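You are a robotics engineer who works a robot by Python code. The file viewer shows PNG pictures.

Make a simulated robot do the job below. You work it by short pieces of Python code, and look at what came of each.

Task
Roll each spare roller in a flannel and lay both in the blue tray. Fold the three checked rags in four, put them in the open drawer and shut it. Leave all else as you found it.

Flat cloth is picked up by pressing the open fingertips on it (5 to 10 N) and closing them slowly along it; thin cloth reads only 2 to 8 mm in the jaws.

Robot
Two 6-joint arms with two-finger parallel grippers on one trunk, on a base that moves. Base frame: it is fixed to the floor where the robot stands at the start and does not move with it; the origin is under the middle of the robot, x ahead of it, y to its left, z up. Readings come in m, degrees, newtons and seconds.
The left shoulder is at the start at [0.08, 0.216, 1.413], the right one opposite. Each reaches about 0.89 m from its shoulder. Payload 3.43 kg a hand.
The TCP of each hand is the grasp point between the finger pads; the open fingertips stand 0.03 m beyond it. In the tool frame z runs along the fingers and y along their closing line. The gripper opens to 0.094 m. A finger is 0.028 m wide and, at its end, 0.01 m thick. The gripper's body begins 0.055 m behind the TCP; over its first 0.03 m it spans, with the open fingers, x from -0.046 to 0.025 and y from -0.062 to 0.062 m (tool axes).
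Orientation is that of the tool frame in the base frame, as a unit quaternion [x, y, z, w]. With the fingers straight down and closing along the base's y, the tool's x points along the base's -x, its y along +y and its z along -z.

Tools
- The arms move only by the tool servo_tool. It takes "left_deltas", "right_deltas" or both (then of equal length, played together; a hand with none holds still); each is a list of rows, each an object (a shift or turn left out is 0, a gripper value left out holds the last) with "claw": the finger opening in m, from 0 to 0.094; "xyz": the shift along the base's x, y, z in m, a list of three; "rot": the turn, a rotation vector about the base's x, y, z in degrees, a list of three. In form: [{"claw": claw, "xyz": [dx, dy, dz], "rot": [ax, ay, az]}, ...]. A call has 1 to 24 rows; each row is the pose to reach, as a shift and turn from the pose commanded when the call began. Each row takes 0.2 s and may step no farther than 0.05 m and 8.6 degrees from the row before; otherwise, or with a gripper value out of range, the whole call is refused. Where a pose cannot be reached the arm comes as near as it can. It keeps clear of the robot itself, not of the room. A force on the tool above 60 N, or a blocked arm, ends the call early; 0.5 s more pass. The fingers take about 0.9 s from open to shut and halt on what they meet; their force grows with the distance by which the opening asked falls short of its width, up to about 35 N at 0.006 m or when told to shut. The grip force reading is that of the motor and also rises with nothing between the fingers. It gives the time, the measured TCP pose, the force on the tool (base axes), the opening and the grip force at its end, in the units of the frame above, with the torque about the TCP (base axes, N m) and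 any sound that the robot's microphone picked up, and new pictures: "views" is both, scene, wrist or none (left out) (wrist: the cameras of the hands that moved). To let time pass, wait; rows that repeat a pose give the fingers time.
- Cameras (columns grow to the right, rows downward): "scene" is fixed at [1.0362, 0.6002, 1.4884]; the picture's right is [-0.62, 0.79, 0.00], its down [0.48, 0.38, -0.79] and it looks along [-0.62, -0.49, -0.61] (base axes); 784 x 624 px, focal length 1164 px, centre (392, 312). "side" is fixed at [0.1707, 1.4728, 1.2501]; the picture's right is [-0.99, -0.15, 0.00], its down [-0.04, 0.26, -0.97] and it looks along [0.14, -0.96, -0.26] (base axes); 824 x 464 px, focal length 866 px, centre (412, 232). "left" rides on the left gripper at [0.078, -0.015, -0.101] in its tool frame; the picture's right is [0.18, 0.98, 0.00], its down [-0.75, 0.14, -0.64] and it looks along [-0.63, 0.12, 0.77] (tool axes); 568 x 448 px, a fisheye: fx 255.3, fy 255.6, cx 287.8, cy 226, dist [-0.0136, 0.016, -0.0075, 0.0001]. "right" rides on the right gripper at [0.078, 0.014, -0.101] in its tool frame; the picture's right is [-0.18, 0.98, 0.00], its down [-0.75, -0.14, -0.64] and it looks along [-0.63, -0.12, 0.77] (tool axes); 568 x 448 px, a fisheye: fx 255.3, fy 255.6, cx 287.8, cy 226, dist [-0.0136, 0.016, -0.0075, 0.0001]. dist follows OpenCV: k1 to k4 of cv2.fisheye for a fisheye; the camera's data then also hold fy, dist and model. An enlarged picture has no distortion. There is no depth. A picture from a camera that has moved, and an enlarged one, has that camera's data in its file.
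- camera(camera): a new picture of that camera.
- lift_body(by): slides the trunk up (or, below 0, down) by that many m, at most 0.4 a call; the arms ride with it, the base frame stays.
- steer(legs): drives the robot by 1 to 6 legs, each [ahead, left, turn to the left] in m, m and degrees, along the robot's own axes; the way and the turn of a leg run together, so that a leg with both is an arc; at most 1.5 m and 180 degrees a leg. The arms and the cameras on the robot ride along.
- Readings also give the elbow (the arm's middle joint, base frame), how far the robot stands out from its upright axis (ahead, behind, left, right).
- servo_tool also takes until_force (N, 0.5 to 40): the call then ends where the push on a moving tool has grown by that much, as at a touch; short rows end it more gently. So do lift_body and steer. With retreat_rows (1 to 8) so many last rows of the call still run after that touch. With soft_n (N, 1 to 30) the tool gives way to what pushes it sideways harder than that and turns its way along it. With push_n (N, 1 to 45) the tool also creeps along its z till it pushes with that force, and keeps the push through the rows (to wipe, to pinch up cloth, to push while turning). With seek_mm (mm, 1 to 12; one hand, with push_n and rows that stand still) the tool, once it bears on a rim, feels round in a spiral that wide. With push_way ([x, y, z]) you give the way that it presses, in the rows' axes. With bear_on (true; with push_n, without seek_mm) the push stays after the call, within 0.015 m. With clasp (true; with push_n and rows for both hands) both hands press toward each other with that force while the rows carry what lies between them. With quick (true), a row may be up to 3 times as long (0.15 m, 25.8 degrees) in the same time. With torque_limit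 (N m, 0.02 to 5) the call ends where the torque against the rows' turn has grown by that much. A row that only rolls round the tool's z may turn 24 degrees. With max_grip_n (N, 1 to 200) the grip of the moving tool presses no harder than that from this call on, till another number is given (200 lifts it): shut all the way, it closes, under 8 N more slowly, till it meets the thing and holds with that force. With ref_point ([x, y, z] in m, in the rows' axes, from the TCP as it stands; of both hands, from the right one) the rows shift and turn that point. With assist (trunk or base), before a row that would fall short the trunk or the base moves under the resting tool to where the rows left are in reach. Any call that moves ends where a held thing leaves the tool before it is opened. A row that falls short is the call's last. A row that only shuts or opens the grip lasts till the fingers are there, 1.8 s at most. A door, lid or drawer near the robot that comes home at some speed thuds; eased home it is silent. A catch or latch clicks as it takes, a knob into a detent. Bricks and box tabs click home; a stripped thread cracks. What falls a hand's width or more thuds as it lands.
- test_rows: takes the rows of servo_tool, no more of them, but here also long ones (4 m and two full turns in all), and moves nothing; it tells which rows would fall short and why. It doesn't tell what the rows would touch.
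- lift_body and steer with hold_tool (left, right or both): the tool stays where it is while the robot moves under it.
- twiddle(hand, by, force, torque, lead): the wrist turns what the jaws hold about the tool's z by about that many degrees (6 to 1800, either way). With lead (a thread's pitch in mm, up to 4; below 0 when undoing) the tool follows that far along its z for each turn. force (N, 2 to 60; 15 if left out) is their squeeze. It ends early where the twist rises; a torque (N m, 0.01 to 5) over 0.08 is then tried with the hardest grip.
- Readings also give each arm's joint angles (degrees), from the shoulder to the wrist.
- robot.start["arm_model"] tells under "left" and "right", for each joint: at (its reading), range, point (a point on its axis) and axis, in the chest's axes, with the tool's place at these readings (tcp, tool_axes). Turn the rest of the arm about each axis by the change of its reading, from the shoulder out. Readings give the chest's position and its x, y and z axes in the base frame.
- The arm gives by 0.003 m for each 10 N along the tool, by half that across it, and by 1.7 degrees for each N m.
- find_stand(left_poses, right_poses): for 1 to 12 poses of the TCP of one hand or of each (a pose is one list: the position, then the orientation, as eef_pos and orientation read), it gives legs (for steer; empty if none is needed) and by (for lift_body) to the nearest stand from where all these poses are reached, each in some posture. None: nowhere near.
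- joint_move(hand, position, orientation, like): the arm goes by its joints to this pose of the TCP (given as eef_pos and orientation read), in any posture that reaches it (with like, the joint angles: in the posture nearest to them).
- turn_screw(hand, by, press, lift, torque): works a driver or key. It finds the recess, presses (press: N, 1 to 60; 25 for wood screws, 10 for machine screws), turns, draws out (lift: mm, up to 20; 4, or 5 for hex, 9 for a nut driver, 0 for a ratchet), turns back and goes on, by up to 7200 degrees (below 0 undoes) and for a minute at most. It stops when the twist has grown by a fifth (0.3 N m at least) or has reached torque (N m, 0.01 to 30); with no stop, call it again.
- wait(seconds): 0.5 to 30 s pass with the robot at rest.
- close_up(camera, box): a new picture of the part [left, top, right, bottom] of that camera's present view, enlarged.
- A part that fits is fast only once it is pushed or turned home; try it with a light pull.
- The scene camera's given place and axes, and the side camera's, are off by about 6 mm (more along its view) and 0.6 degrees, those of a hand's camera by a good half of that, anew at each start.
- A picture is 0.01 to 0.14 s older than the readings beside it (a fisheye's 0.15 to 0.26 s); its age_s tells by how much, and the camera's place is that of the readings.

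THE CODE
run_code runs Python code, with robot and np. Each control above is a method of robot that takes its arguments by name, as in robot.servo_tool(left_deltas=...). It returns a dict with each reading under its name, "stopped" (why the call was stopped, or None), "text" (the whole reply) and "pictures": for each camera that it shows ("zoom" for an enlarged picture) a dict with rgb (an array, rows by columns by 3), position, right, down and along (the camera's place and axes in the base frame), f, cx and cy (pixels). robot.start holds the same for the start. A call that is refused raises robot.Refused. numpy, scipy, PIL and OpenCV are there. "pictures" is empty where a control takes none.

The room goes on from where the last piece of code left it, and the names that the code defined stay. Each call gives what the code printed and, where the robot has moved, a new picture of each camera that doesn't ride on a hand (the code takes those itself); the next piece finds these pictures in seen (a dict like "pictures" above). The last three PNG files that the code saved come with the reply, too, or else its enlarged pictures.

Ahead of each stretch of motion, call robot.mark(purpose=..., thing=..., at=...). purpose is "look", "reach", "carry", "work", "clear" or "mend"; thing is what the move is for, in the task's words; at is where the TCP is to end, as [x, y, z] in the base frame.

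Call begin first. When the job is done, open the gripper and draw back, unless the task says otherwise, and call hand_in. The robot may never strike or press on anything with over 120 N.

Request:
begin()

```text
The code runs in /workdir/runs/start0.
clock: 0.0
left_eef_pos: [0.3786, 0.3179, 0.9446]
left_orientation: [0.0, 1.0, 0.0, 0.0]
left_contact_force: [0.0, 0.0, 0.0]
left_torque: [0.0, 0.0, 0.0]
left_opening: 0.094
left_grip_force: 0.0
left_joint angles: [18.9, -3.9, 0.0, 119.0, 0.0, -115.1, -18.9]
left_elbow: [0.092, 0.22, 1.049]
right_eef_pos: [0.5374, -0.0549, 0.9173]
right_orientation: [0.0, 1.0, 0.0, 0.0]
right_contact_force: [0.0, 0.0, 0.0]
right_torque: [0.0, 0.0, 0.0]
right_opening: 0.094
right_grip_force: 0.0
right_joint angles: [-19.4, 21.4, 0.0, 81.3, 0.0, -102.7, 19.3]
right_elbow: [0.237, -0.16, 1.089]
trunk travel left (down, up): [-0.744, 0.096]
robot x, y, heading: [0.0006, -0.0002, 0.2]
stands out: [0.59, 0.33, 0.38, 0.3]
chest position: [0.0003, 0.0001, 1.4127]
chest axes: [[1.0, 0.0, -0.0002], [0.0, 1.0, -0.0001], [0.0002, 0.0001, 1.0]]
at 0 s; pictures: scene, side
```

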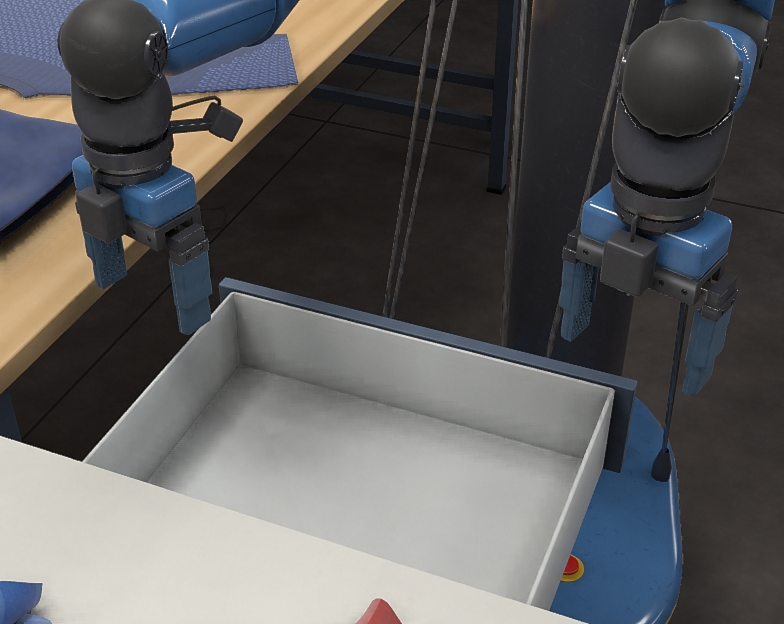

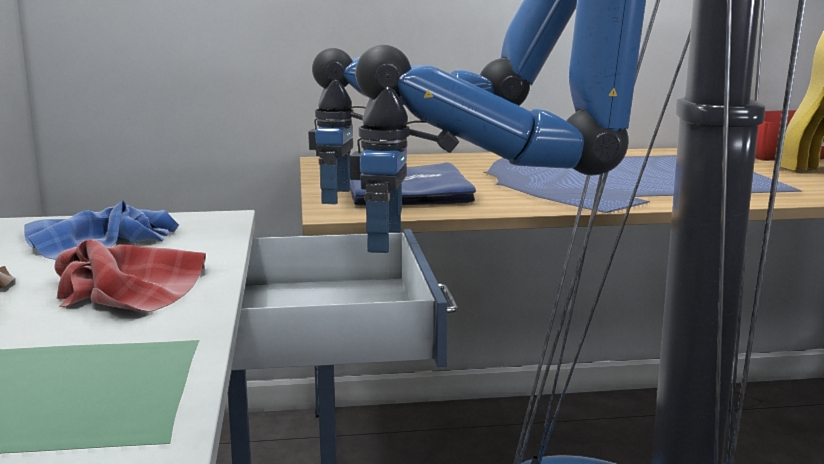

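```python
import json, time
from PIL import Image
print({k:(v if k not in('pictures','text') else None) for k,v in robot.start.items()})
def save(p,name):
    Image.fromarray(p['rgb']).save(name)
L=robot.camera(camera='left'); R=robot.camera(camera='right')
print(L['text']); print(L['pictures'].keys())
for k,v in L['pictures']['left'].items():
    if k!='rgb': print(k,v)
save(L['pictures']['left'],'l.png'); save(R['pictures']['right'],'r.png')
```

```text
{'stopped': None, 'text': None, 'clock': 0.0, 'left_eef_pos': [0.3786, 0.3179, 0.9446], 'left_orientation': [0.0, 1.0, 0.0, 0.0], 'left_contact_force': [0.0, 0.0, 0.0], 'left_torque': [0.0, 0.0, 0.0], 'left_opening': 0.094, 'left_grip_force': 0.0, 'left_joint angles': [18.9, -3.9, 0.0, 119.0, 0.0, -115.1, -18.9], 'left_elbow': [0.092, 0.22, 1.049], 'right_eef_pos': [0.5374, -0.0549, 0.9173], 'right_orientation': [0.0, 1.0, 0.0, 0.0], 'right_contact_force': [0.0, 0.0, 0.0], 'right_torque': [0.0, 0.0, 0.0], 'right_opening': 0.094, 'right_grip_force': 0.0, 'right_joint angles': [-19.4, 21.4, 0.0, 81.3, 0.0, -102.7, 19.3], 'right_elbow': [0.237, -0.16, 1.089], 'trunk travel left (down, up)': [-0.744, 0.096], 'robot x, y, heading': [0.0006, -0.0002, 0.2], 'stands out': [0.59, 0.33, 0.38, 0.3], 'chest position': [0.0003, 0.0001, 1.4127], 'chest axes': [[1.0, 0.0, -0.0002], [0.0, 1.0, -0.0001], [0.0002, 0.0001, 1.0]], 'pictures': None, 'arm_model': {'left': {'at': [18.92, -3.92, 0.0, 119.01, 0.02, -115.1, -18.88], 'range': [[-107.0, 107.0], [-66.0, 124.0], [0.0, 0.0], [2.0, 147.0], [-164.0, 164.0], [-115.0, 115.0], [-172.0, 172.0]], 'point': [[0.0797, 0.2156, 0.1021], [0.0797, 0.2156, 0.0002], [0.0727, 0.2132, -0.1082], [0.0913, 0.2195, -0.3639], [0.1932, 0.2544, -0.3543], [0.3782, 0.3178, -0.2627], [0.3782, 0.3178, -0.3327]],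 'axis': [[-0.0002, -0.0001, 1.0], [0.3242, -0.946, 0.0], [0.0, 0.0, 0.0], [0.3242, -0.946, 0.0], [-0.8566, -0.2936, -0.4242], [0.324, -0.946, 0.0004], [-0.0002, 0.0004, 1.0]], 'slides': [False, False, False, False, False, False, False], 'tcp': [0.3782, 0.3178, -0.4677], 'tool_axes': [[-1.0, -0.0005, -0.0002], [-0.0005, 1.0, -0.0004], [0.0002, -0.0004, -1.0]]}, 'right': {'at': [-19.36, 21.42, 0.0, 81.28, 0.02, -102.72, 19.34], 'range': [[-107.0, 107.0], [-66.0, 124.0], [0.0, 0.0], [2.0, 147.0], [-164.0, 164.0], [-115.0, 115.0], [-172.0, 172.0]], 'point': [[0.0797, -0.2157, 0.1021], [0.0797, -0.2157, 0.0002], [0.1172, -0.2025, -0.101], [0.2371, -0.1604, -0.3237], [0.3383, -0.1248, -0.3374], [0.5371, -0.055, -0.2899], [0.5371, -0.055, -0.3599]], 'axis': [[0.0002, 0.0001, -1.0], [0.3315, -0.9434, 0.0], [0.0, 0.0, 0.0], [0.3315, -0.9434, 0.0], [0.9204, 0.3234, 0.2199], [0.3316, -0.9434, -0.0003], [-0.0003, 0.0002, -1.0]], 'slides': [False, False, False, False, False, False, False], 'tcp': [0.537, -0.0549, -0.4949], 'tool_axes': [[-1.0, -0.0004, 0.0003], [-0.0004, 1.0, 0.0002], [-0.0003, 0.0002, -1.0]]}}}
taken
dict_keys(['left'])
position [0.3005 0.3039 1.0457]
right [-0.1856  0.9826 -0.001 ]
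down [0.7536 0.1429 0.6417]
along [ 0.6307  0.1184 -0.767 ]
f 255.3
cx 287.8
cy 226.0
fy 255.6
dist [-0.0136  0.016  -0.0075  0.0001]
model fisheye
age_s 0.226
at 0 s; pictures: l.png, r.png
```

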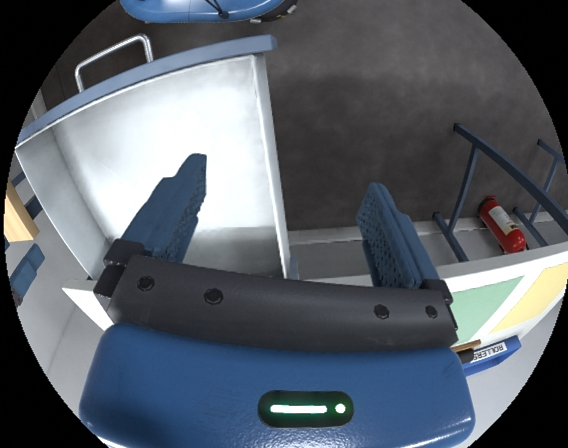

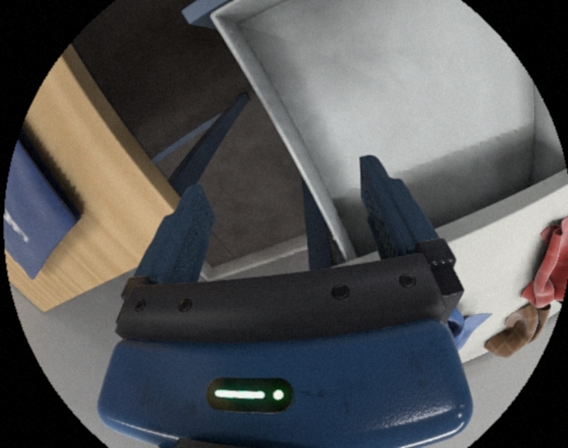

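```python
import cv2
from scipy.spatial.transform import Rotation as Rot
def ray(p,u,v):
    u=float(u);v=float(v)
    fy=p.get('fy',p['f'])
    x=(u-p['cx'])/p['f']; y=(v-p['cy'])/fy
    if p.get('model')=='fisheye':
        td=np.hypot(x,y); k=p['dist']; t=td
        for _ in range(20):
            t=td/(1+k[0]*t**2+k[1]*t**4+k[2]*t**6+k[3]*t**8)
        s=np.sin(t)/td if td>1e-9 else 1
        d=np.array([x*s,y*s,np.cos(t)])
    else: d=np.array([x,y,1.])
    w=d[0]*np.array(p['right'])+d[1]*np.array(p['down'])+d[2]*np.array(p['along'])
    return np.array(p['position'],float), w/np.linalg.norm(w)
def onz(p,u,v,z):
    o,d=ray(p,u,v); return o+d*(z-o[2])/d[2]
def proj(p,P):
    P=np.atleast_2d(np.array(P,float))-np.array(p['position'])
    x=P@np.array(p['right']);y=P@np.array(p['down']);z=P@np.array(p['along'])
    fy=p.get('fy',p['f'])
    if p.get('model')=='fisheye':
        r=np.hypot(x,y);t=np.arctan2(r,z);k=p['dist']
        td=t*(1+k[0]*t**2+k[1]*t**4+k[2]*t**6+k[3]*t**8)
        s=td/np.maximum(r,1e-9)
        return np.stack([p['cx']+p['f']*x*s,p['cy']+fy*y*s],1)
    return np.stack([p['cx']+p['f']*x/z,p['cy']+fy*y/z],1)
def tri(*obs):
    A=np.zeros((3,3));b=np.zeros(3);rs=[]
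    for p,u,v in obs:
        o,d=ray(p,u,v);M=np.eye(3)-np.outer(d,d);A+=M;b+=M@o;rs.append((o,M))
    X=np.linalg.solve(A,b)
    return X,[float(np.linalg.norm(M@(X-o))) for o,M in rs]
S0=robot.start['pictures']
print(S0.keys())
sc=S0['scene'];sd=S0['side'];l0=L['pictures']['left'];r0=R['pictures']['right']
for k in ('position','right','down','along'): print(k,sc[k],sd[k])
print('drawer front corner near',tri((sc,636,382),(sd,447,301)))
print('drawer front corner far',tri((sc,226,279),(sd,411,230)))
print('table corner',tri((r0,453,349),(sd,255,210)))
z=robot.close_up(camera='side',box=[0,170,300,464]);save(z['pictures']['zoom'],'z1.png')
z=robot.close_up(camera='left',box=[420,220,568,400]);save(z['pictures']['zoom'],'z2.png')
z=robot.close_up(camera='right',box=[420,180,568,400]);save(z['pictures']['zoom'],'z3.png')
```

```text
dict_keys(['scene', 'right', 'left', 'side'])
position [1.0362 0.6002 1.4884] [0.1707 1.4728 1.2501]
right [-0.6188  0.7855  0.    ] [-0.9893 -0.1458  0.    ]
down [ 0.4793  0.3776 -0.7923] [-0.0379  0.2569 -0.9657]
along [-0.6224 -0.4903 -0.6102] [ 0.1408 -0.9554 -0.2597]
drawer front corner near (array([0.2966774 , 0.28988334, 0.82228324]), [0.005132983516287801, 0.0051329835162879055])
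drawer front corner far (array([ 0.4076972 , -0.10154254,  0.82132755]), [0.005356399720192679, 0.005356399720192654])
table corner (array([0.66237565, 0.0676307 , 0.92770699]), [0.03192486567747078, 0.031924865677470896])
at 0 s; pictures: z1.png, z2.png, z3.png
```

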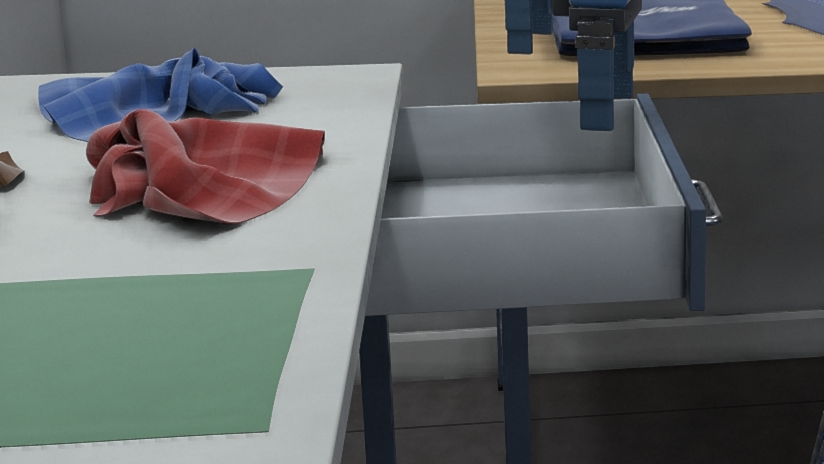

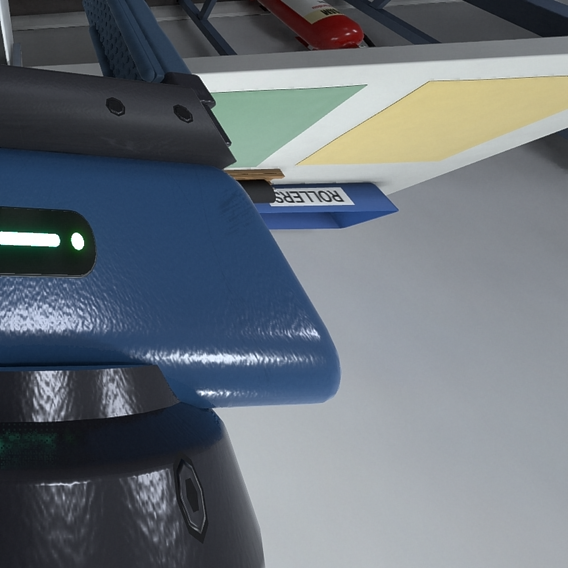

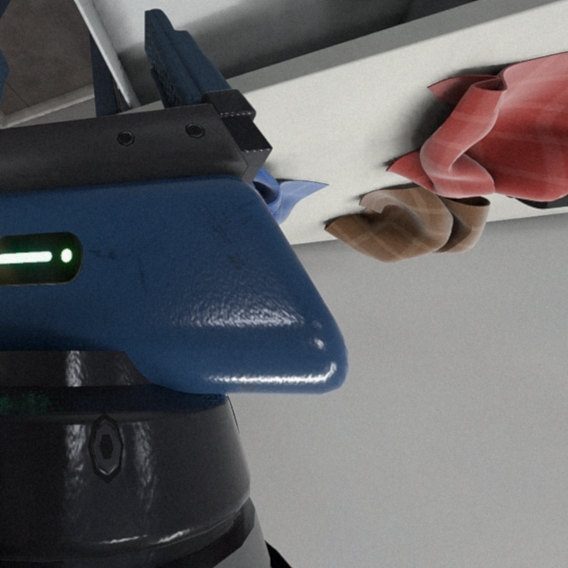

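```python
def plane(p,a,b):
    o,d1=ray(p,*a);_,d2=ray(p,*b);n=np.cross(d1,d2);n/=np.linalg.norm(n);return n,n@o
n1,c1=plane(sc,(0,435),(597,623));n2,c2=plane(sd,(255,210),(216,463))
d=np.cross(n1,n2);d/=np.linalg.norm(d);print('dir',d, np.degrees(np.arctan2(d[0],d[1])))
for y in (-0.1,0.2,0.5):
    print(np.linalg.solve(np.array([n1,n2,[0,1,0]]),[c1,c2,y]))
def zpx(box,u,v,W,H): return box[0]+u*(box[2]-box[0])/W, box[1]+v*(box[3]-box[1])/H
print('green corner',tri((sd,199,340),(l0,*zpx([404,220,584,400],367,85,568,568))))
z=robot.close_up(camera='left',box=[420,220,568,400])['pictures']['zoom'];print({k:v for k,v in z.items() if k!='rgb'})
zl=z
print('green corner near-left',tri((sd,171,443),(zl,367,85)))
for zt in (0.84,0.86):
    print(zt,'corner',onz(sd,255,210,zt),'green',onz(sd,199,340,zt),onz(sd,171,443,zt),onz(zl,367,85,zt),onz(zl,250,168,zt))
    print(' yellow',onz(zl,430,81,zt),onz(zl,296,163,zt),onz(zl,440,160,zt))
    print(' tray',onz(zl,372,183,zt),onz(zl,272,185,zt))
print(robot.start['pictures']['left']['position'])
```

```text
dir [ 0.28015605 -0.95995281  0.00178834] 163.73045480929576
[ 0.71211643 -0.1         0.84751523]
[0.62456336 0.2        0.84695635]
[0.53701029 0.5        0.84639746]
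green corner (array([0.46685637, 0.69279291, 0.88688212]), [0.0472464658194488, 0.047246465819448684])
{'position': array([0.3005, 0.3039, 1.0457]), 'right': array([-0.1856,  0.9826, -0.001 ]), 'down': array([0.7536, 0.1429, 0.6417]), 'along': array([ 0.6307,  0.1184, -0.767 ]), 'f': 259.7, 'cx': 10.9, 'cy': 10.9, 'age_s': 0.226}
green corner near-left (array([0.49381865, 0.79474909, 0.85559969]), [0.0009056011449500935, 0.0009056011449501292])
0.84 corner [ 0.73076977 -0.15860669  0.84      ] green [0.58003807 0.51542357 0.84      ] [0.50781256 0.76682447 0.84      ] [0.50829273 0.83337647 0.84      ] [0.79652313 0.90490563 0.84      ]
 yellow [0.48519358 0.90596212 0.84      ] [0.7558294  0.97552937 0.84      ] [0.68939985 1.24132829 0.84      ]
 tray [0.823247   1.25065564 0.84      ] [0.87854091 1.03586788 0.84      ]
0.86 corner [ 0.70345596 -0.07904528  0.86      ] green [0.56007523 0.56211347 0.86      ] [0.49137206 0.80125391 0.86      ] [0.48808925 0.78189601 0.86      ] [0.74829531 0.84647047 0.86      ]
 yellow [0.46723602 0.84742423 0.86      ] [0.71155819 0.91022754 0.86      ] [0.65158752 1.1501831  0.86      ]
 tray [0.77242085 1.15860356 0.86      ] [0.82233858 0.96469939 0.86      ]
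[0.3005 0.3039 1.0457]
at 0 s; pictures: 007_zoom.png
```

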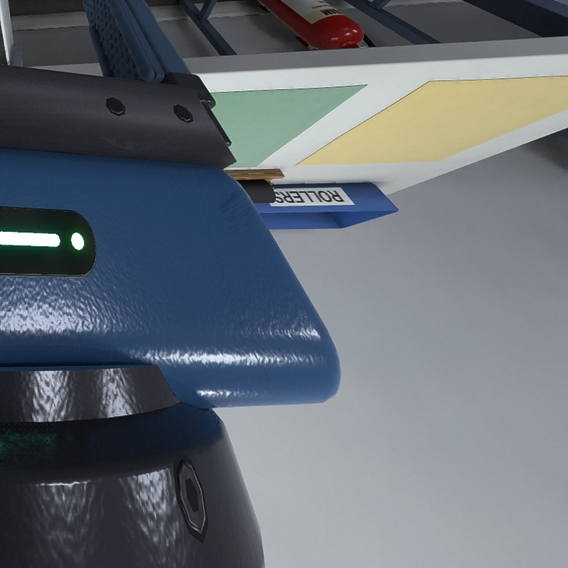

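```python
from scipy.optimize import least_squares
from scipy.spatial.transform import Slerp
TH=np.radians(16.2); ZT=0.85
U=np.array([np.cos(TH),np.sin(TH),0]);V=np.array([-np.sin(TH),np.cos(TH),0]);Z=np.array([0,0,1.])
def T(u,v,z): return u*U+v*V+z*Z
def iT(p): p=np.array(p);return np.array([p@U,p@V,p[2]]) if p.ndim==1 else np.stack([p@U,p@V,p[:,2]],1)
R0=Rot.from_quat([0,1,0,0])
def ORI(yaw=0,pitch=0,roll=0,spin=0):
    """table frame: spin about tool axis (ccw from above), then pitch (fingers toward +u), roll (fingers toward +v), then yaw"""
    return Rot.from_euler('z',np.degrees(TH)+yaw,degrees=True)*Rot.from_euler('x',roll,degrees=True)*Rot.from_euler('y',-pitch,degrees=True)*Rot.from_euler('z',spin,degrees=True)*R0
AM=robot.start['arm_model']
def fk(h,q):
    m=AM[h];R=np.eye(3);t=np.zeros(3);pts=[]
    for i in range(7):
        a=np.array(m['axis'][i]);p=np.array(m['point'][i]);pts.append(R@p+t)
        if np.linalg.norm(a)<.5: continue
        Ri=Rot.from_rotvec(a/np.linalg.norm(a)*np.radians(q[i]-m['at'][i])).as_matrix()
        t=t+R@(p-Ri@p);R=R@Ri
    return R@np.array(m['tcp'])+t, R@np.array(m['tool_axes']).T, pts
ST=dict(robot.start)
def upd(r):
    for k,v in r.items():
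        if k not in('pictures',): ST[k]=v
    return r
def chest(stand=None):
    if stand is None: return np.array(ST['chest position']),np.array(ST['chest axes']).T
    u,v,z,yaw=stand
    return T(u,v,z),Rot.from_euler('z',np.degrees(TH)+yaw,degrees=True).as_matrix()
IDX=[0,1,3,4,5,6]
def ik(h,pos,ori,stand=None,q0=None):
    c,Rc=chest(stand);p=Rc.T@(np.array(pos)-c);Rt=Rc.T@ori.as_matrix()
    if q0 is None:q0=ST[h+'_joint angles']
    rg=np.array(AM[h]['range'])[IDX]
    def f(x):
        q=np.zeros(7);q[IDX]=x;pp,RR,_=fk(h,q)
        return np.r_[(pp-p)*1000,np.degrees(Rot.from_matrix(RR@Rt.T).as_rotvec())*3]
    x0=np.clip(np.array(q0,float)[IDX],rg[:,0]+.01,rg[:,1]-.01)
    s=least_squares(f,x0,bounds=(rg[:,0],rg[:,1]),max_nfev=60)
    q=np.zeros(7);q[IDX]=s.x
    return q.round(1),round(float(np.linalg.norm(s.fun)),1)
np.set_printoptions(precision=4,suppress=True,linewidth=150)
print(ik('left',ST['left_eef_pos'],R0),ik('right',ST['right_eef_pos'],R0))
for zc in (1.5,1.41,1.3):
  for z in (0.88,1.0,1.1,1.2):
    ok=[round(x,2) for x in np.arange(0.15,0.85,0.025) if ik('left',T(x,0.15,z),ORI(),(0,0,zc,0))[1]<1]
    print(zc,z,ok[:1],ok[-1:])
# struts
print('strut foot',tri((sc,662,465),(sd,718,520)))
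for px in [(522,460),(556,290),(588,180),(543,455),(575,290),(600,180),(680,290),(748,290)]:
    o,d=ray(sd,*px)
    print(px,[ (o+d*(y-o[1])/d[1]).round(2) for y in(-0.2,0,0.2)])
```

```text
(array([  18.9,   -3.9,    0. ,  119. ,   -0. , -115. ,  -18.9]), 0.1) (array([ -19.4,   21.4,    0. ,   81.2,    0. , -102.6,   19.4]), 0.0)
1.5 0.88 [np.float64(0.15)] [np.float64(0.6)]
1.5 1.0 [np.float64(0.15)] [np.float64(0.68)]
1.5 1.1 [np.float64(0.6)] [np.float64(0.72)]
1.5 1.2 [np.float64(0.7)] [np.float64(0.75)]
1.41 0.88 [np.float64(0.15)] [np.float64(0.68)]
1.41 1.0 [np.float64(0.57)] [np.float64(0.72)]
1.41 1.1 [np.float64(0.7)] [np.float64(0.75)]
1.41 1.2 [np.float64(0.75)] [np.float64(0.75)]
1.3 0.88 [np.float64(0.57)] [np.float64(0.72)]
1.3 1.0 [np.float64(0.7)] [np.float64(0.75)]
1.3 1.1 [np.float64(0.75)] [np.float64(0.75)]
1.3 1.2 [np.float64(0.75)] [np.float64(0.75)]
strut foot (array([-0.1147,  0.1731,  0.3856]), [0.04932234835745357, 0.049322348357453506])
(522, 460) [array([ 0.18, -0.2 ,  0.3 ]), array([0.18, 0.  , 0.41]), array([0.18, 0.2 , 0.53])]
(556, 290) [array([ 0.13, -0.2 ,  0.69]), array([0.13, 0.  , 0.75]), array([0.14, 0.2 , 0.82])]
(588, 180) [array([ 0.07, -0.2 ,  0.91]), array([0.09, 0.  , 0.95]), array([0.1 , 0.2 , 0.99])]
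(543, 455) [array([ 0.14, -0.2 ,  0.32]), array([0.14, 0.  , 0.43]), array([0.14, 0.2 , 0.54])]
(575, 290) [array([ 0.09, -0.2 ,  0.69]), array([0.1 , 0.  , 0.76]), array([0.11, 0.2 , 0.82])]
(600, 180) [array([ 0.05, -0.2 ,  0.91]), array([0.07, 0.  , 0.95]), array([0.08, 0.2 , 0.99])]
(680, 290) [array([-0.12, -0.2 ,  0.7 ]), array([-0.08,  0.  ,  0.76]), array([-0.05,  0.2 ,  0.83])]
(748, 290) [array([-0.24, -0.2 ,  0.7 ]), array([-0.19,  0.  ,  0.77]), array([-0.14,  0.2 ,  0.84])]
at 0 s; pictures: none, as the robot has not moved
```

```python
from scipy.interpolate import PchipInterpolator
def pose(h): return np.array(ST[h+'_eef_pos']),Rot.from_quat(ST[h+'_orientation'])
def tp(h): return iT(pose(h)[0])
def brief(r=None):
    if r is not None and r.get('stopped'): print('STOPPED:',r['stopped'])
    for h in('left','right'):
        p,o=pose(h);zt=iT(o.apply([0,0,1]));yt=iT(o.apply([0,1,0]))
        print(h,'uvz',iT(p),'z',zt.round(2),'y',yt.round(2),'open',ST[h+'_opening'],'grip',ST[h+'_grip_force'],'F',iT(ST[h+'_contact_force']).round(1),'q',ST[h+'_joint angles'])
    c=iT(ST['chest position']);print('chest',c,'head',ST['robot x, y, heading'][2],'t',ST['clock'])
    if r is not None:
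        known=('left_','right_','clock','trunk travel','robot x','stands out','chest ')
        for ln in r['text'].split('\n'):
            if not ln.startswith(known): print('  >',ln)
def mkrows(paths,step=0.04,astep=7.5,ease=True,n=None,smooth=True):
    """paths: {hand:[(uvz,Rot|None,claw|None),...]} all of equal length"""
    data={};K=len(next(iter(paths.values())))
    cost=np.zeros(K)
    for h,w in paths.items():
        p0,o0=pose(h);P=[iT(p0)];O=[o0];C=[CL[h]]
        for k,(p,o,c) in enumerate(w):
            P.append(P[-1] if p is None else np.array(p,float));O.append(O[-1] if o is None else o);C.append(C[-1] if c is None else c)
            cost[k]=max(cost[k],np.linalg.norm(P[-1]-P[-2])/step,np.degrees((O[-1]*O[-2].inv()).magnitude())/astep,abs(C[-1]-C[-2])/0.03,0.3)
        data[h]=(np.array(P),O,np.array(C))
    s=np.r_[0,np.cumsum(cost)]
    N=n or int(np.ceil(s[-1]+(1 if ease else 0)))
    while True:
        t=np.arange(N+1)/N
        if ease and N>2:
            vel=np.minimum(1,np.minimum((np.arange(N)+1)/2,(N-np.arange(N))/2));t=np.r_[0,np.cumsum(vel)];t/=t[-1]
        t=np.clip(t*s[-1],0,s[-1]);out={};ok=True;absw={}
        for h,(P,O,C) in data.items():
            PP=PchipInterpolator(s,P)(t) if smooth and K>1 else np.stack([np.interp(t,s,P[:,i]) for i in range(3)],1)
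            OO=Slerp(s,Rot.concatenate(O))(t);CC=np.interp(t,s,C)
            if np.linalg.norm(np.diff(PP,axis=0),axis=1).max()>0.0485 or np.degrees((OO[1:]*OO[:-1].inv()).magnitude()).max()>8.4: ok=False
            absw[h]=[(PP[i],OO[i],CC[i]) for i in range(N+1)]
        if ok: return absw
        N+=1
def torows(w,i0,i1,h):
    p0,o0,c0=w[i0];rows=[];cl=c0
    for p,o,c in w[i0+1:i1+1]:
        r={'xyz':[float(x) for x in T(*(p-p0))],'rot':[float(x) for x in np.degrees((o*o0.inv()).as_rotvec())]}
        if abs(c-cl)>1e-6: r['claw']=float(np.clip(c,0,0.094));cl=c
        rows.append(r)
    return rows
CL={'left':0.094,'right':0.094}
def check(absw,stand=None,verbose=True):
    bad=0
    for h,w in absw.items():
        q=ST[h+'_joint angles'];qs=[];es=[]
        for i,(p,o,c) in enumerate(w):
            q,e=ik(h,T(*p),o,stand,q);qs.append(q);es.append(e)
        qs=np.array(qs);es=np.array(es)
        if verbose or es.max()>1.5: print(h,'rows',len(w)-1,'maxerr',es.max(),'bad',list(np.where(es>1.5)[0]),'qmin',qs.min(0),'qmax',qs.max(0),'maxdq',np.abs(np.diff(qs,axis=0)).max().round(1))
        bad=max(bad,es.max())
    return bad
def go(left=None,right=None,step=0.04,astep=7.5,ease=True,n=None,dry=False,hold=0,smooth=True,force=False,**kw):
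    paths={h:w for h,w in(('left',left),('right',right)) if w is not None}
    absw=mkrows(paths,step,astep,ease,n,smooth)
    for h in absw: absw[h]+= [absw[h][-1]]*hold
    bad=check(absw,verbose=dry)
    if dry: return absw
    if bad>3 and not force: raise RuntimeError('path not reachable')
    N=len(next(iter(absw.values())))-1;nc=int(np.ceil(N/24));cuts=np.linspace(0,N,nc+1).round().astype(int)
    for a,b in zip(cuts[:-1],cuts[1:]):
        args={h+'_deltas':torows(w,a,b,h) for h,w in absw.items()}
        r=upd(robot.servo_tool(**args,**kw))
        for h,w in absw.items(): CL[h]=float(w[b][2])
        if r['stopped']: break
    return r
def mark(purpose,thing,uvz): robot.mark(purpose=purpose,thing=thing,at=[float(x) for x in T(*uvz)])
def cam(name): return robot.camera(camera=name)['pictures'][name]
def zoom(name,box): return robot.close_up(camera=name,box=[int(b) for b in box])['pictures']['zoom']
mark('reach','spare rollers',iT([0.45,0.27,1.17]))
r=upd(robot.lift_body(by=0.085));brief(r)
oT=ORI(yaw=-16.2,pitch=25)
r=go(left=[(iT([0.50,0.25,1.17]),oT,None)],right=[(iT([0.54,-0.10,1.17]),oT,None)]);brief(r)
l1=cam('left');r1=cam('right');save(l1,'l.png');save(r1,'r.png')
```

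```text
left uvz [0.4518 0.1998 1.0294] z [ 0.  0. -1.] y [0.28 0.96 0.  ] open 0.094 grip 0.1 F [-1.8 -0.6 -2. ] q [18.9, -4.0, 0.0, 118.9, 0.0, -115.0, -18.9]
right uvz [ 0.5004 -0.2028  1.002 ] z [-0.  0. -1.] y [0.28 0.96 0.  ] open 0.094 grip 0.1 F [ 1.6  1.  -1.8] q [-19.3, 21.4, 0.0, 81.1, 0.0, -102.6, 19.3]
chest [-0.0001  0.      1.498 ] head 0.2 t 1.6
left uvz [0.5511 0.1    1.1703] z [ 0.4  -0.12 -0.91] y [ 0.28  0.96 -0.  ] open 0.094 grip 0.1 F [-0.4 -0.2 -2.8] q [5.9, 9.4, 0.0, 128.3, 2.9, -113.1, -4.0]
right uvz [ 0.491  -0.2469  1.1709] z [ 0.41 -0.12 -0.9 ] y [ 0.28  0.96 -0.  ] open 0.094 grip 0.1 F [-0.4  0.8 -2.4] q [-17.2, 16.3, 0.0, 118.1, -7.6, -110.0, 12.8]
chest [ 0.0005 -0.0002  1.498 ] head 0.2 t 3.2
  > left joints allow a turn about the tool's z of: [160.0, -170.0]
  > right joints allow a turn about the tool's z of: [160.0, -180.0]
at 3 s; pictures: scene, side, l.png, r.png
```

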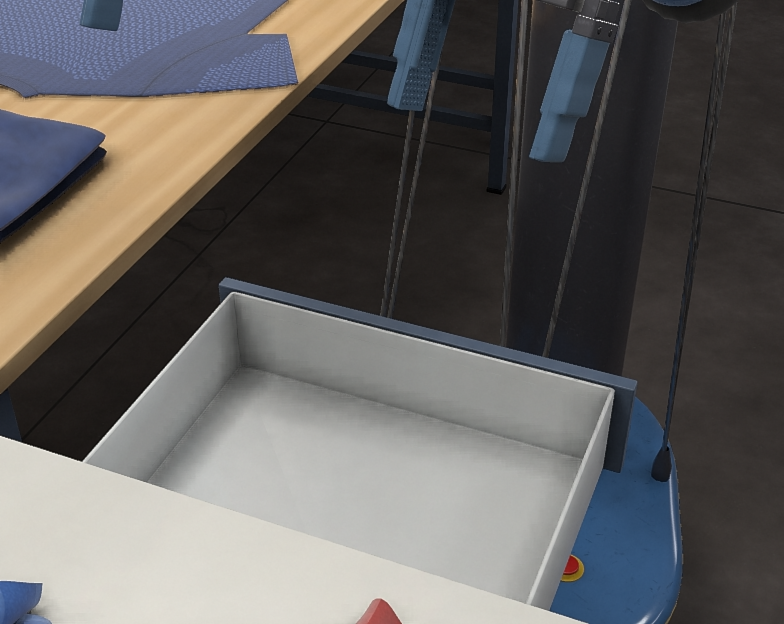

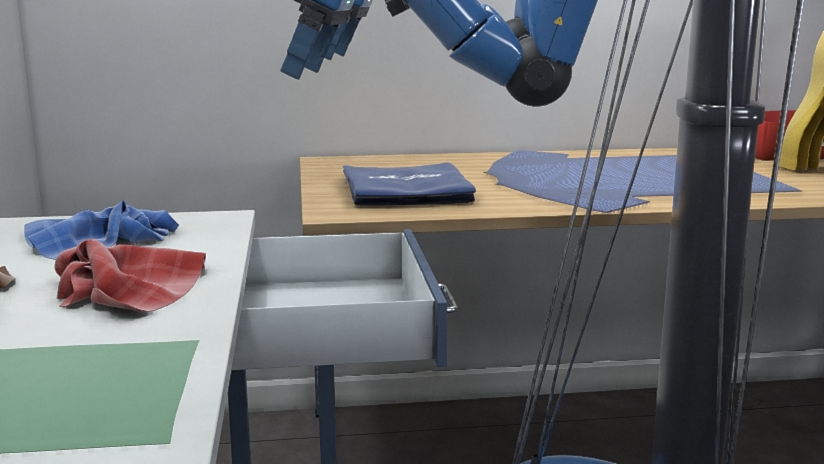

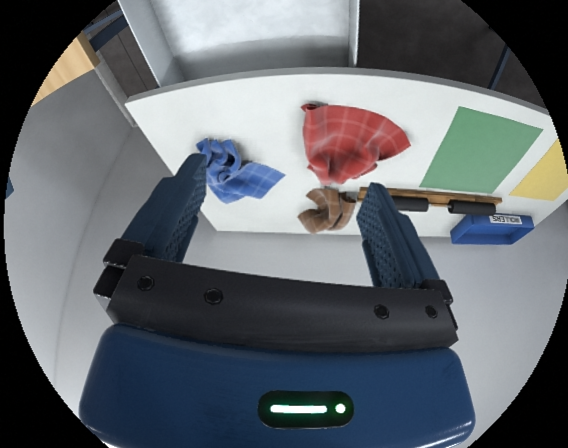

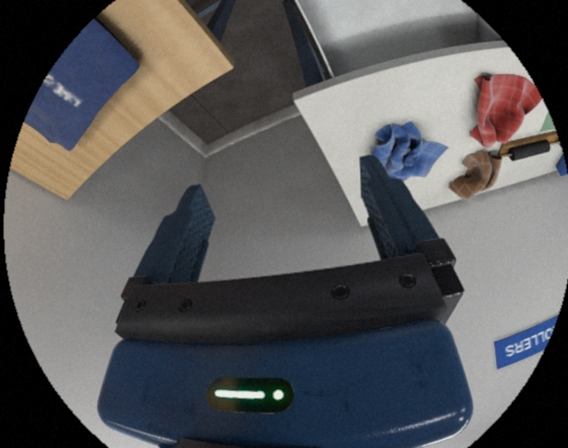

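```python
from PIL import ImageDraw
def grab(name,box=None,tile=110):
    """sharp tiles of a camera's present view"""
    base=cam(name);H,W=base['rgb'].shape[:2]
    if box is None: box=[0,0,W,H]
    l,t,r_,b=[int(x) for x in box];l=max(l,0);t=max(t,0);r_=min(r_,W);b=min(b,H)
    nx=max(1,int(np.ceil((r_-l)/tile)));ny=max(1,int(np.ceil((b-t)/tile)));tiles=[]
    for i in range(nx):
        for j in range(ny):
            bx=[l+(r_-l)*i/nx-4,t+(b-t)*j/ny-4,l+(r_-l)*(i+1)/nx+4,t+(b-t)*(j+1)/ny+4]
            bx=[max(0,bx[0]),max(0,bx[1]),min(W,bx[2]),min(H,bx[3])]
            try: tiles.append(zoom(name,bx))
            except robot.Refused as e: pass
    return {'base':base,'tiles':tiles}
def sample(G,P,shape):
    """colours of world points P as seen in G"""
    out=None
    for p in [G['base']]+G['tiles']:
        px=proj(p,P).astype(np.float32);H,W=p['rgb'].shape[:2]
        front=((P-np.array(p['position']))@np.array(p['along']))>(0.0 if p.get('model')!='fisheye' else -9)
        ok=(px[:,0]>=1)&(px[:,0]<W-2)&(px[:,1]>=1)&(px[:,1]<H-2)&front
        if not ok.any() and out is not None: continue
        px=np.clip(px,-10,5000)
        im=cv2.remap(p['rgb'],(px[:,0]-.5).reshape(shape),(px[:,1]-.5).reshape(shape),cv2.INTER_LINEAR)
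        ok=ok.reshape(shape)
        if out is None: out=im*ok[...,None].astype(np.uint8)
        else: out[ok]=im[ok]
    return out
def regionbox(name_or_pic,u0,u1,v0,v1,z):
    p=cam(name_or_pic) if isinstance(name_or_pic,str) else name_or_pic
    uu,vv=np.meshgrid(np.linspace(u0,u1,9),np.linspace(v0,v1,9))
    px=proj(p,uu.reshape(-1,1)*U+vv.reshape(-1,1)*V+z*Z)
    return [*(px.min(0)-5),*(px.max(0)+5)]
def ortho(G,u0,u1,v0,v1,z=None,size=1000,grid=0.05,fn=None,marks=(),gain=1.0):
    z=ZT if z is None else z
    if isinstance(G,str): G=grab(G,regionbox(G,u0,u1,v0,v1,z))
    if 'tiles' not in G: G={'base':G,'tiles':[]}
    res=max(u1-u0,v1-v0)/size;H=int((u1-u0)/res);W=int((v1-v0)/res)
    vv,uu=np.meshgrid(v1-(np.arange(W)+.5)*res,u1-(np.arange(H)+.5)*res)
    P=uu.reshape(-1,1)*U+vv.reshape(-1,1)*V+z*Z
    raw=sample(G,P,(H,W))
    im=Image.fromarray(np.clip(raw*float(gain),0,255).astype(np.uint8));d=ImageDraw.Draw(im,'RGBA')
    if grid:
        for u in np.arange(np.ceil(u0/grid)*grid,u1,grid):
            y=(u1-u)/res;d.line([(0,y),(W,y)],fill=(0,0,0,45));d.text((2,y-11),'u%.2f'%u,fill=(200,0,200,255))
        for v in np.arange(np.ceil(v0/grid)*grid,v1,grid):
            x=(v1-v)/res;d.line([(x,0),(x,H)],fill=(0,0,0,45));d.text((x+2,H-12),'%.2f'%v,fill=(200,0,200,255))
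    for m in marks:
        x=(v1-m[1])/res;y=(u1-m[0])/res;d.ellipse([x-4,y-4,x+4,y+4],outline=(255,255,0,255),width=2)
    if fn: im.save(fn)
    return {'G':G,'raw':raw,'u1':u1,'v1':v1,'res':res,'z':z}
def opx(o,x,y): return np.array([o['u1']-y*o['res'],o['v1']-x*o['res'],o['z']])
def view(G,target,fov,size=900,fn=None,up=None,gain=1.0,marks=()):
    """virtual upright pinhole view toward uvz target"""
    name=G if isinstance(G,str) else None
    b=cam(G) if name else (G['base'] if 'tiles' in G else G)
    o=np.array(b['position']);a=T(*target)-o;a/=np.linalg.norm(a)
    upv=Z if up is None else T(*up)
    if up is None and abs(a[2])>0.9: upv=U
    r_=np.cross(a,upv);r_/=np.linalg.norm(r_);dn=np.cross(a,r_)
    f=size/2/np.tan(np.radians(fov/2));xx,yy=np.meshgrid(np.arange(size)+.5-size/2,np.arange(size)+.5-size/2)
    P=o+a+xx.reshape(-1,1)/f*r_+yy.reshape(-1,1)/f*dn
    if name:
        px=proj(b,P[::97]);G=grab(name,[*(px.min(0)-4),*(px.max(0)+4)])
    elif 'tiles' not in G: G={'base':G,'tiles':[]}
    raw=sample(G,P,(size,size))
    p={'rgb':raw,'position':o,'right':r_,'down':dn,'along':a,'f':f,'cx':size/2,'cy':size/2,'G':G}
    if fn:
        im=Image.fromarray(np.clip(raw*float(gain),0,255).astype(np.uint8));d=ImageDraw.Draw(im,'RGBA')
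        for k in range(100,size,100):
            d.line([(k,0),(k,8)],fill=(255,0,255,255));d.text((k+2,8),str(k),fill=(255,0,255,255));d.line([(0,k),(8,k)],fill=(255,0,255,255));d.text((10,k-5),str(k),fill=(255,0,255,255))
        for m in marks:
            x,y=proj(p,T(*m))[0];d.ellipse([x-4,y-4,x+4,y+4],outline=(255,255,0,255),width=2)
        im.save(fn)
    return p
t0=time.time()
oA=ortho('left',0.6,1.35,-0.4,1.05,fn='a.png',size=1400);print(time.time()-t0)
vA=view(oA['G'],(1.07,0.55,0.87),36,fn='b.png')
oB=ortho('right',0.6,1.35,-0.4,0.5,fn='c.png');print(time.time()-t0)
```

```text
5.478493928909302
12.297595977783203
at 3 s; pictures: a.png, b.png, c.png
```

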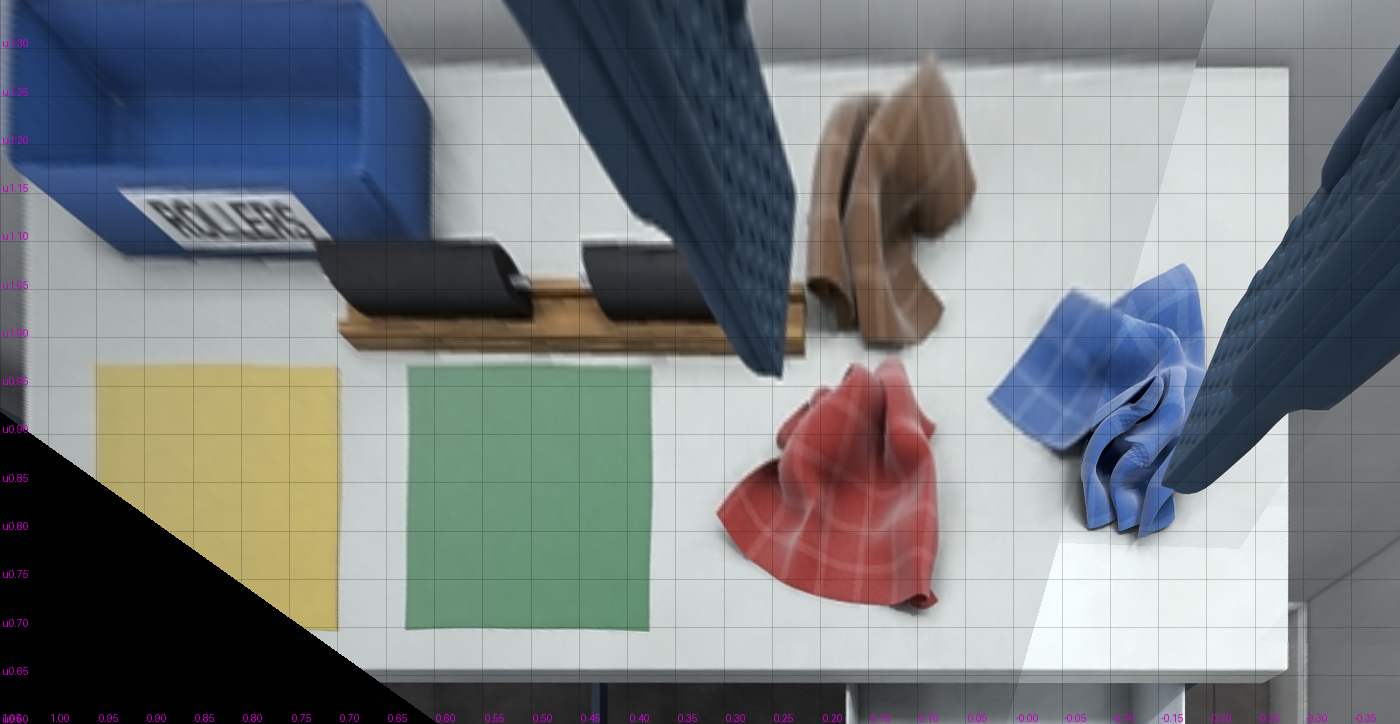

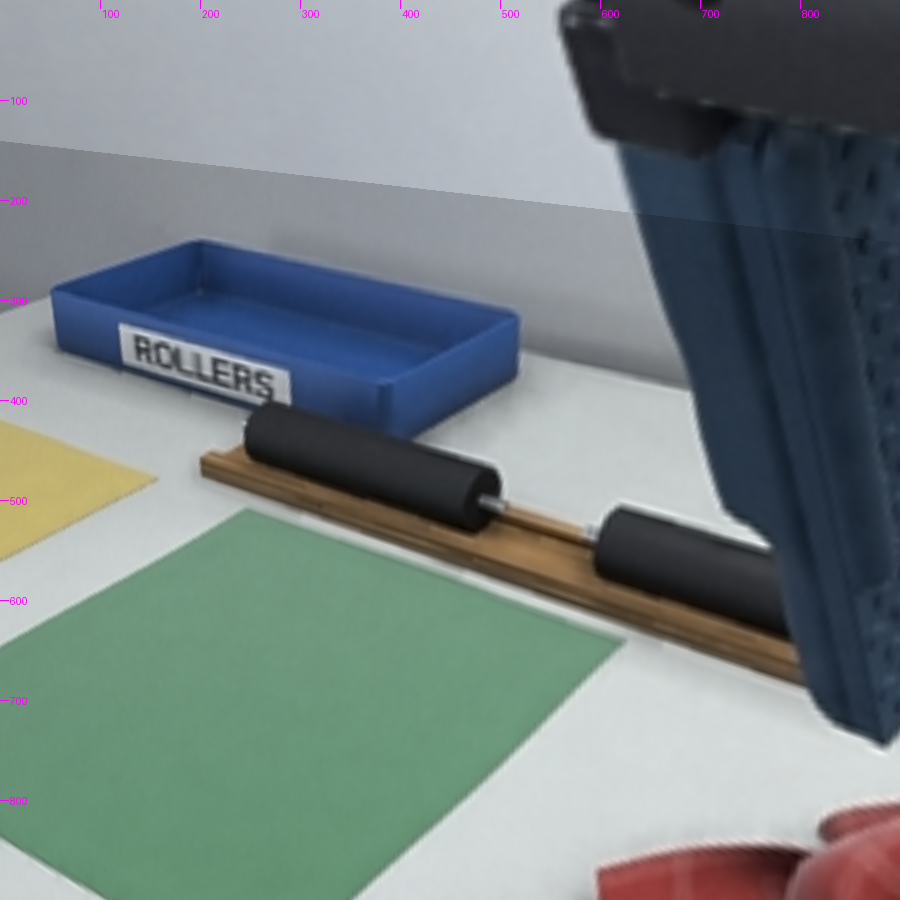

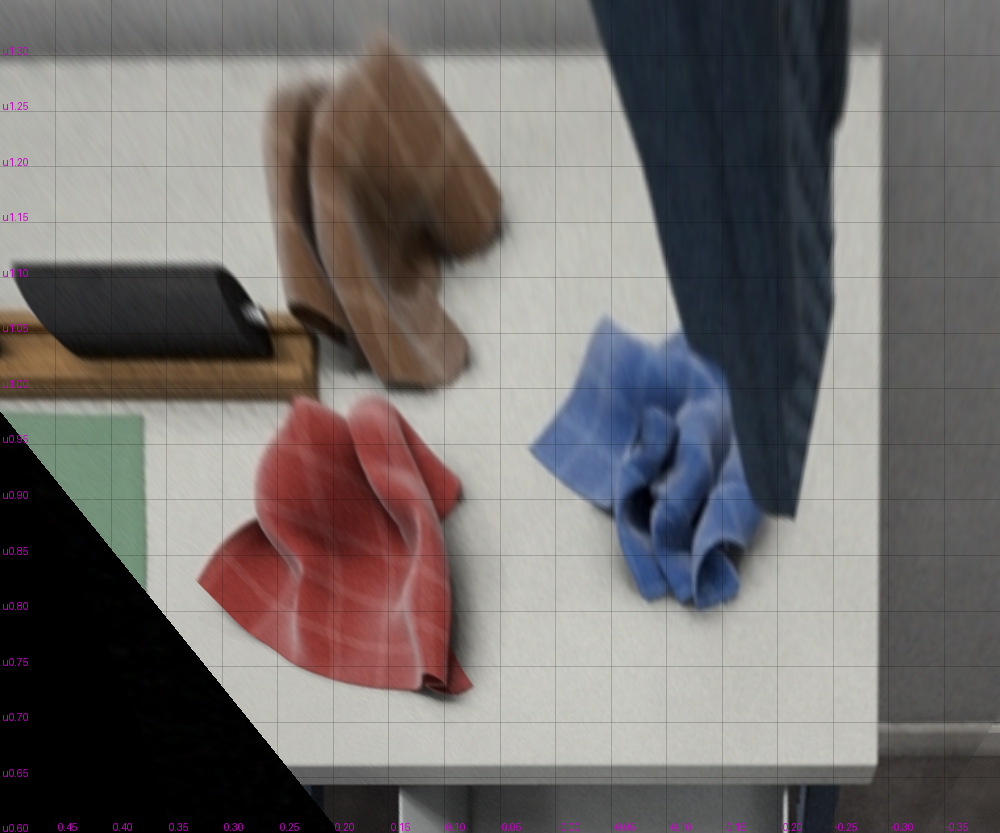

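```python
print('leg FL',iT(onz(l0,457,127,0)),'leg BL',iT(onz(l0,436,213,0)))
print('base front',[onz(l0,*p,0.15).round(2) for p in[(125,14),(200,22),(280,18),(298,3)]])
print('base scene',[[onz(sc,*p,z).round(2) for p in[(662,478),(680,520),(660,620),(640,400)]] for z in(0.25,0.35)])
for nm,px in dict(rl_end=(485,499),axle_tip=(506,508),rl_top_l=(270,403),rl_top_r=(485,464),r2_axle=(588,531)).items():
    print(nm,[iT(onz(vA,*px,z)) for z in(0.875,0.88,0.9)])
for zc in(1.5,1.45,1.40):
    for d in(0.3,0.35,0.4,0.45,0.5,0.55,0.62,0.7,0.78):
        ok=[];q=[-15,20,0,80,0,-90,-70]
        for p in range(0,75,5):
            q,e=ik('left',T(d,0.06,0.895),ORI(pitch=p,spin=-90),(0,0,zc,0),q)
            if e<1: ok.append(p)
        q=[-15,20,0,80,0,-90,-70]
        for p in range(-5,-70,-5):
            q,e=ik('left',T(d,0.06,0.895),ORI(pitch=p,spin=-90),(0,0,zc,0),q)
            if e<1: ok.append(p)
        print(zc,d,(min(ok),max(ok)) if ok else None,end=' | ')
    print()
print(iT(ORI(spin=-90).apply([1,0,0])), ik('left',T(.5,0.06,0.895),ORI(spin=-90),(0,0,1.45,0)))
```

```text
leg FL [0.7067 0.9887 0.    ] leg BL [1.2282 0.9851 0.    ]
base front [array([ 0.18, -0.31,  0.15]), array([ 0.24, -0.  ,  0.15]), array([0.2 , 0.26, 0.15]), array([0.13, 0.3 , 0.15])]
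base scene [[array([-0.16,  0.16,  0.25]), array([-0.1 ,  0.22,  0.25]), array([0.07, 0.28, 0.25]), array([-0.29,  0.06,  0.25])], [array([-0.06,  0.2 ,  0.35]), array([-0.01,  0.25,  0.35]), array([0.15, 0.31, 0.35]), array([-0.18,  0.1 ,  0.35])]]
rl_end [array([1.0191, 0.4914, 0.875 ]), array([1.0109, 0.4862, 0.88  ]), array([0.9781, 0.4651, 0.9   ])]
axle_tip [array([1.0165, 0.4759, 0.875 ]), array([1.0083, 0.4709, 0.88  ]), array([0.9757, 0.4507, 0.9   ])]
rl_top_l [array([1.0545, 0.6808, 0.875 ]), array([1.0458, 0.6729, 0.88  ]), array([1.0111, 0.6412, 0.9   ])]
rl_top_r [array([1.0569, 0.516 , 0.875 ]), array([1.0481, 0.5104, 0.88  ]), array([1.0133, 0.488 , 0.9   ])]
r2_axle [array([1.0188, 0.4255, 0.875 ]), array([1.0106, 0.4212, 0.88  ]), array([0.9779, 0.4038, 0.9   ])]
1.5 0.3 (-35, 70) | 1.5 0.35 (-55, 70) | 1.5 0.4 (-45, 70) | 1.5 0.45 (-35, 70) | 1.5 0.5 (-25, 70) | 1.5 0.55 (-15, 70) | 1.5 0.62 (5, 70) | 1.5 0.7 (35, 55) | 1.5 0.78 None | 
1.45 0.3 (-20, 70) | 1.45 0.35 (-20, 70) | 1.45 0.4 (-20, 70) | 1.45 0.45 (-45, 70) | 1.45 0.5 (-35, 70) | 1.45 0.55 (-20, 70) | 1.45 0.62 (-5, 70) | 1.45 0.7 (20, 70) | 1.45 0.78 None | 
1.4 0.3 (-5, 70) | 1.4 0.35 (-5, 70) | 1.4 0.4 (-5, 70) | 1.4 0.45 (-55, 70) | 1.4 0.5 (-20, 70) | 1.4 0.55 (-30, 70) | 1.4 0.62 (-10, 70) | 1.4 0.7 (10, 70) | 1.4 0.78 (40, 65) | 
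[-0.  1.  0.] (array([-20.3,  14.8,   0. ,  80.1,  -0. , -95. , -69.7]), 0.0)
at 3 s; pictures: none, as the robot has not moved
```

```python
def base_uv():
    x,y,h=ST['robot x, y, heading'];p=iT([x,y,0]);return np.array([p[0],p[1],h-np.degrees(TH)])
def leg(frm,to):
    d=np.array(to[:2])-np.array(frm[:2]);dt=to[2]-frm[2];a=np.radians(frm[2]+dt/2)
    s=np.sinc(np.radians(dt)/2/np.pi)
    return [float((d[0]*np.cos(a)+d[1]*np.sin(a))/s),float((-d[0]*np.sin(a)+d[1]*np.cos(a))/s),float(dt)]
mark('reach','spare roller',(0.92,0.76,1.17))
r=upd(robot.steer(legs=[leg(base_uv(),(0.15,0.51,0))]));brief(r);print(base_uv())
GL2=grab('left',regionbox('left',0.66,1.3,0.2,1.0,0.86));GR2=grab('right',regionbox('right',0.66,1.3,-0.3,0.7,0.86))
ortho(GL2,0.62,1.32,0.2,1.05,fn='a.png');ortho(GR2,0.62,1.32,-0.3,0.75,fn='b.png');None
```

```text
left uvz [0.6568 0.7535 1.1697] z [ 0.42 -0.   -0.91] y [0.01 1.   0.  ] open 0.094 grip 0.0 F [ 0.4 -0.3 -1.1] q [5.8, 9.1, 0.0, 128.6, 2.6, -112.6, -4.1]
right uvz [0.693  0.4037 1.1704] z [ 0.43 -0.   -0.91] y [ 0.01  1.   -0.  ] open 0.094 grip 0.0 F [-0.6  1.6 -1.6] q [-17.3, 16.3, 0.0, 118.1, -7.7, -109.9, 12.9]
chest [0.1543 0.5094 1.498 ] head 15.8 t 7.0
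[ 0.1548  0.5058 -0.4   ]
at 7 s; pictures: scene, side, a.png, b.png
```

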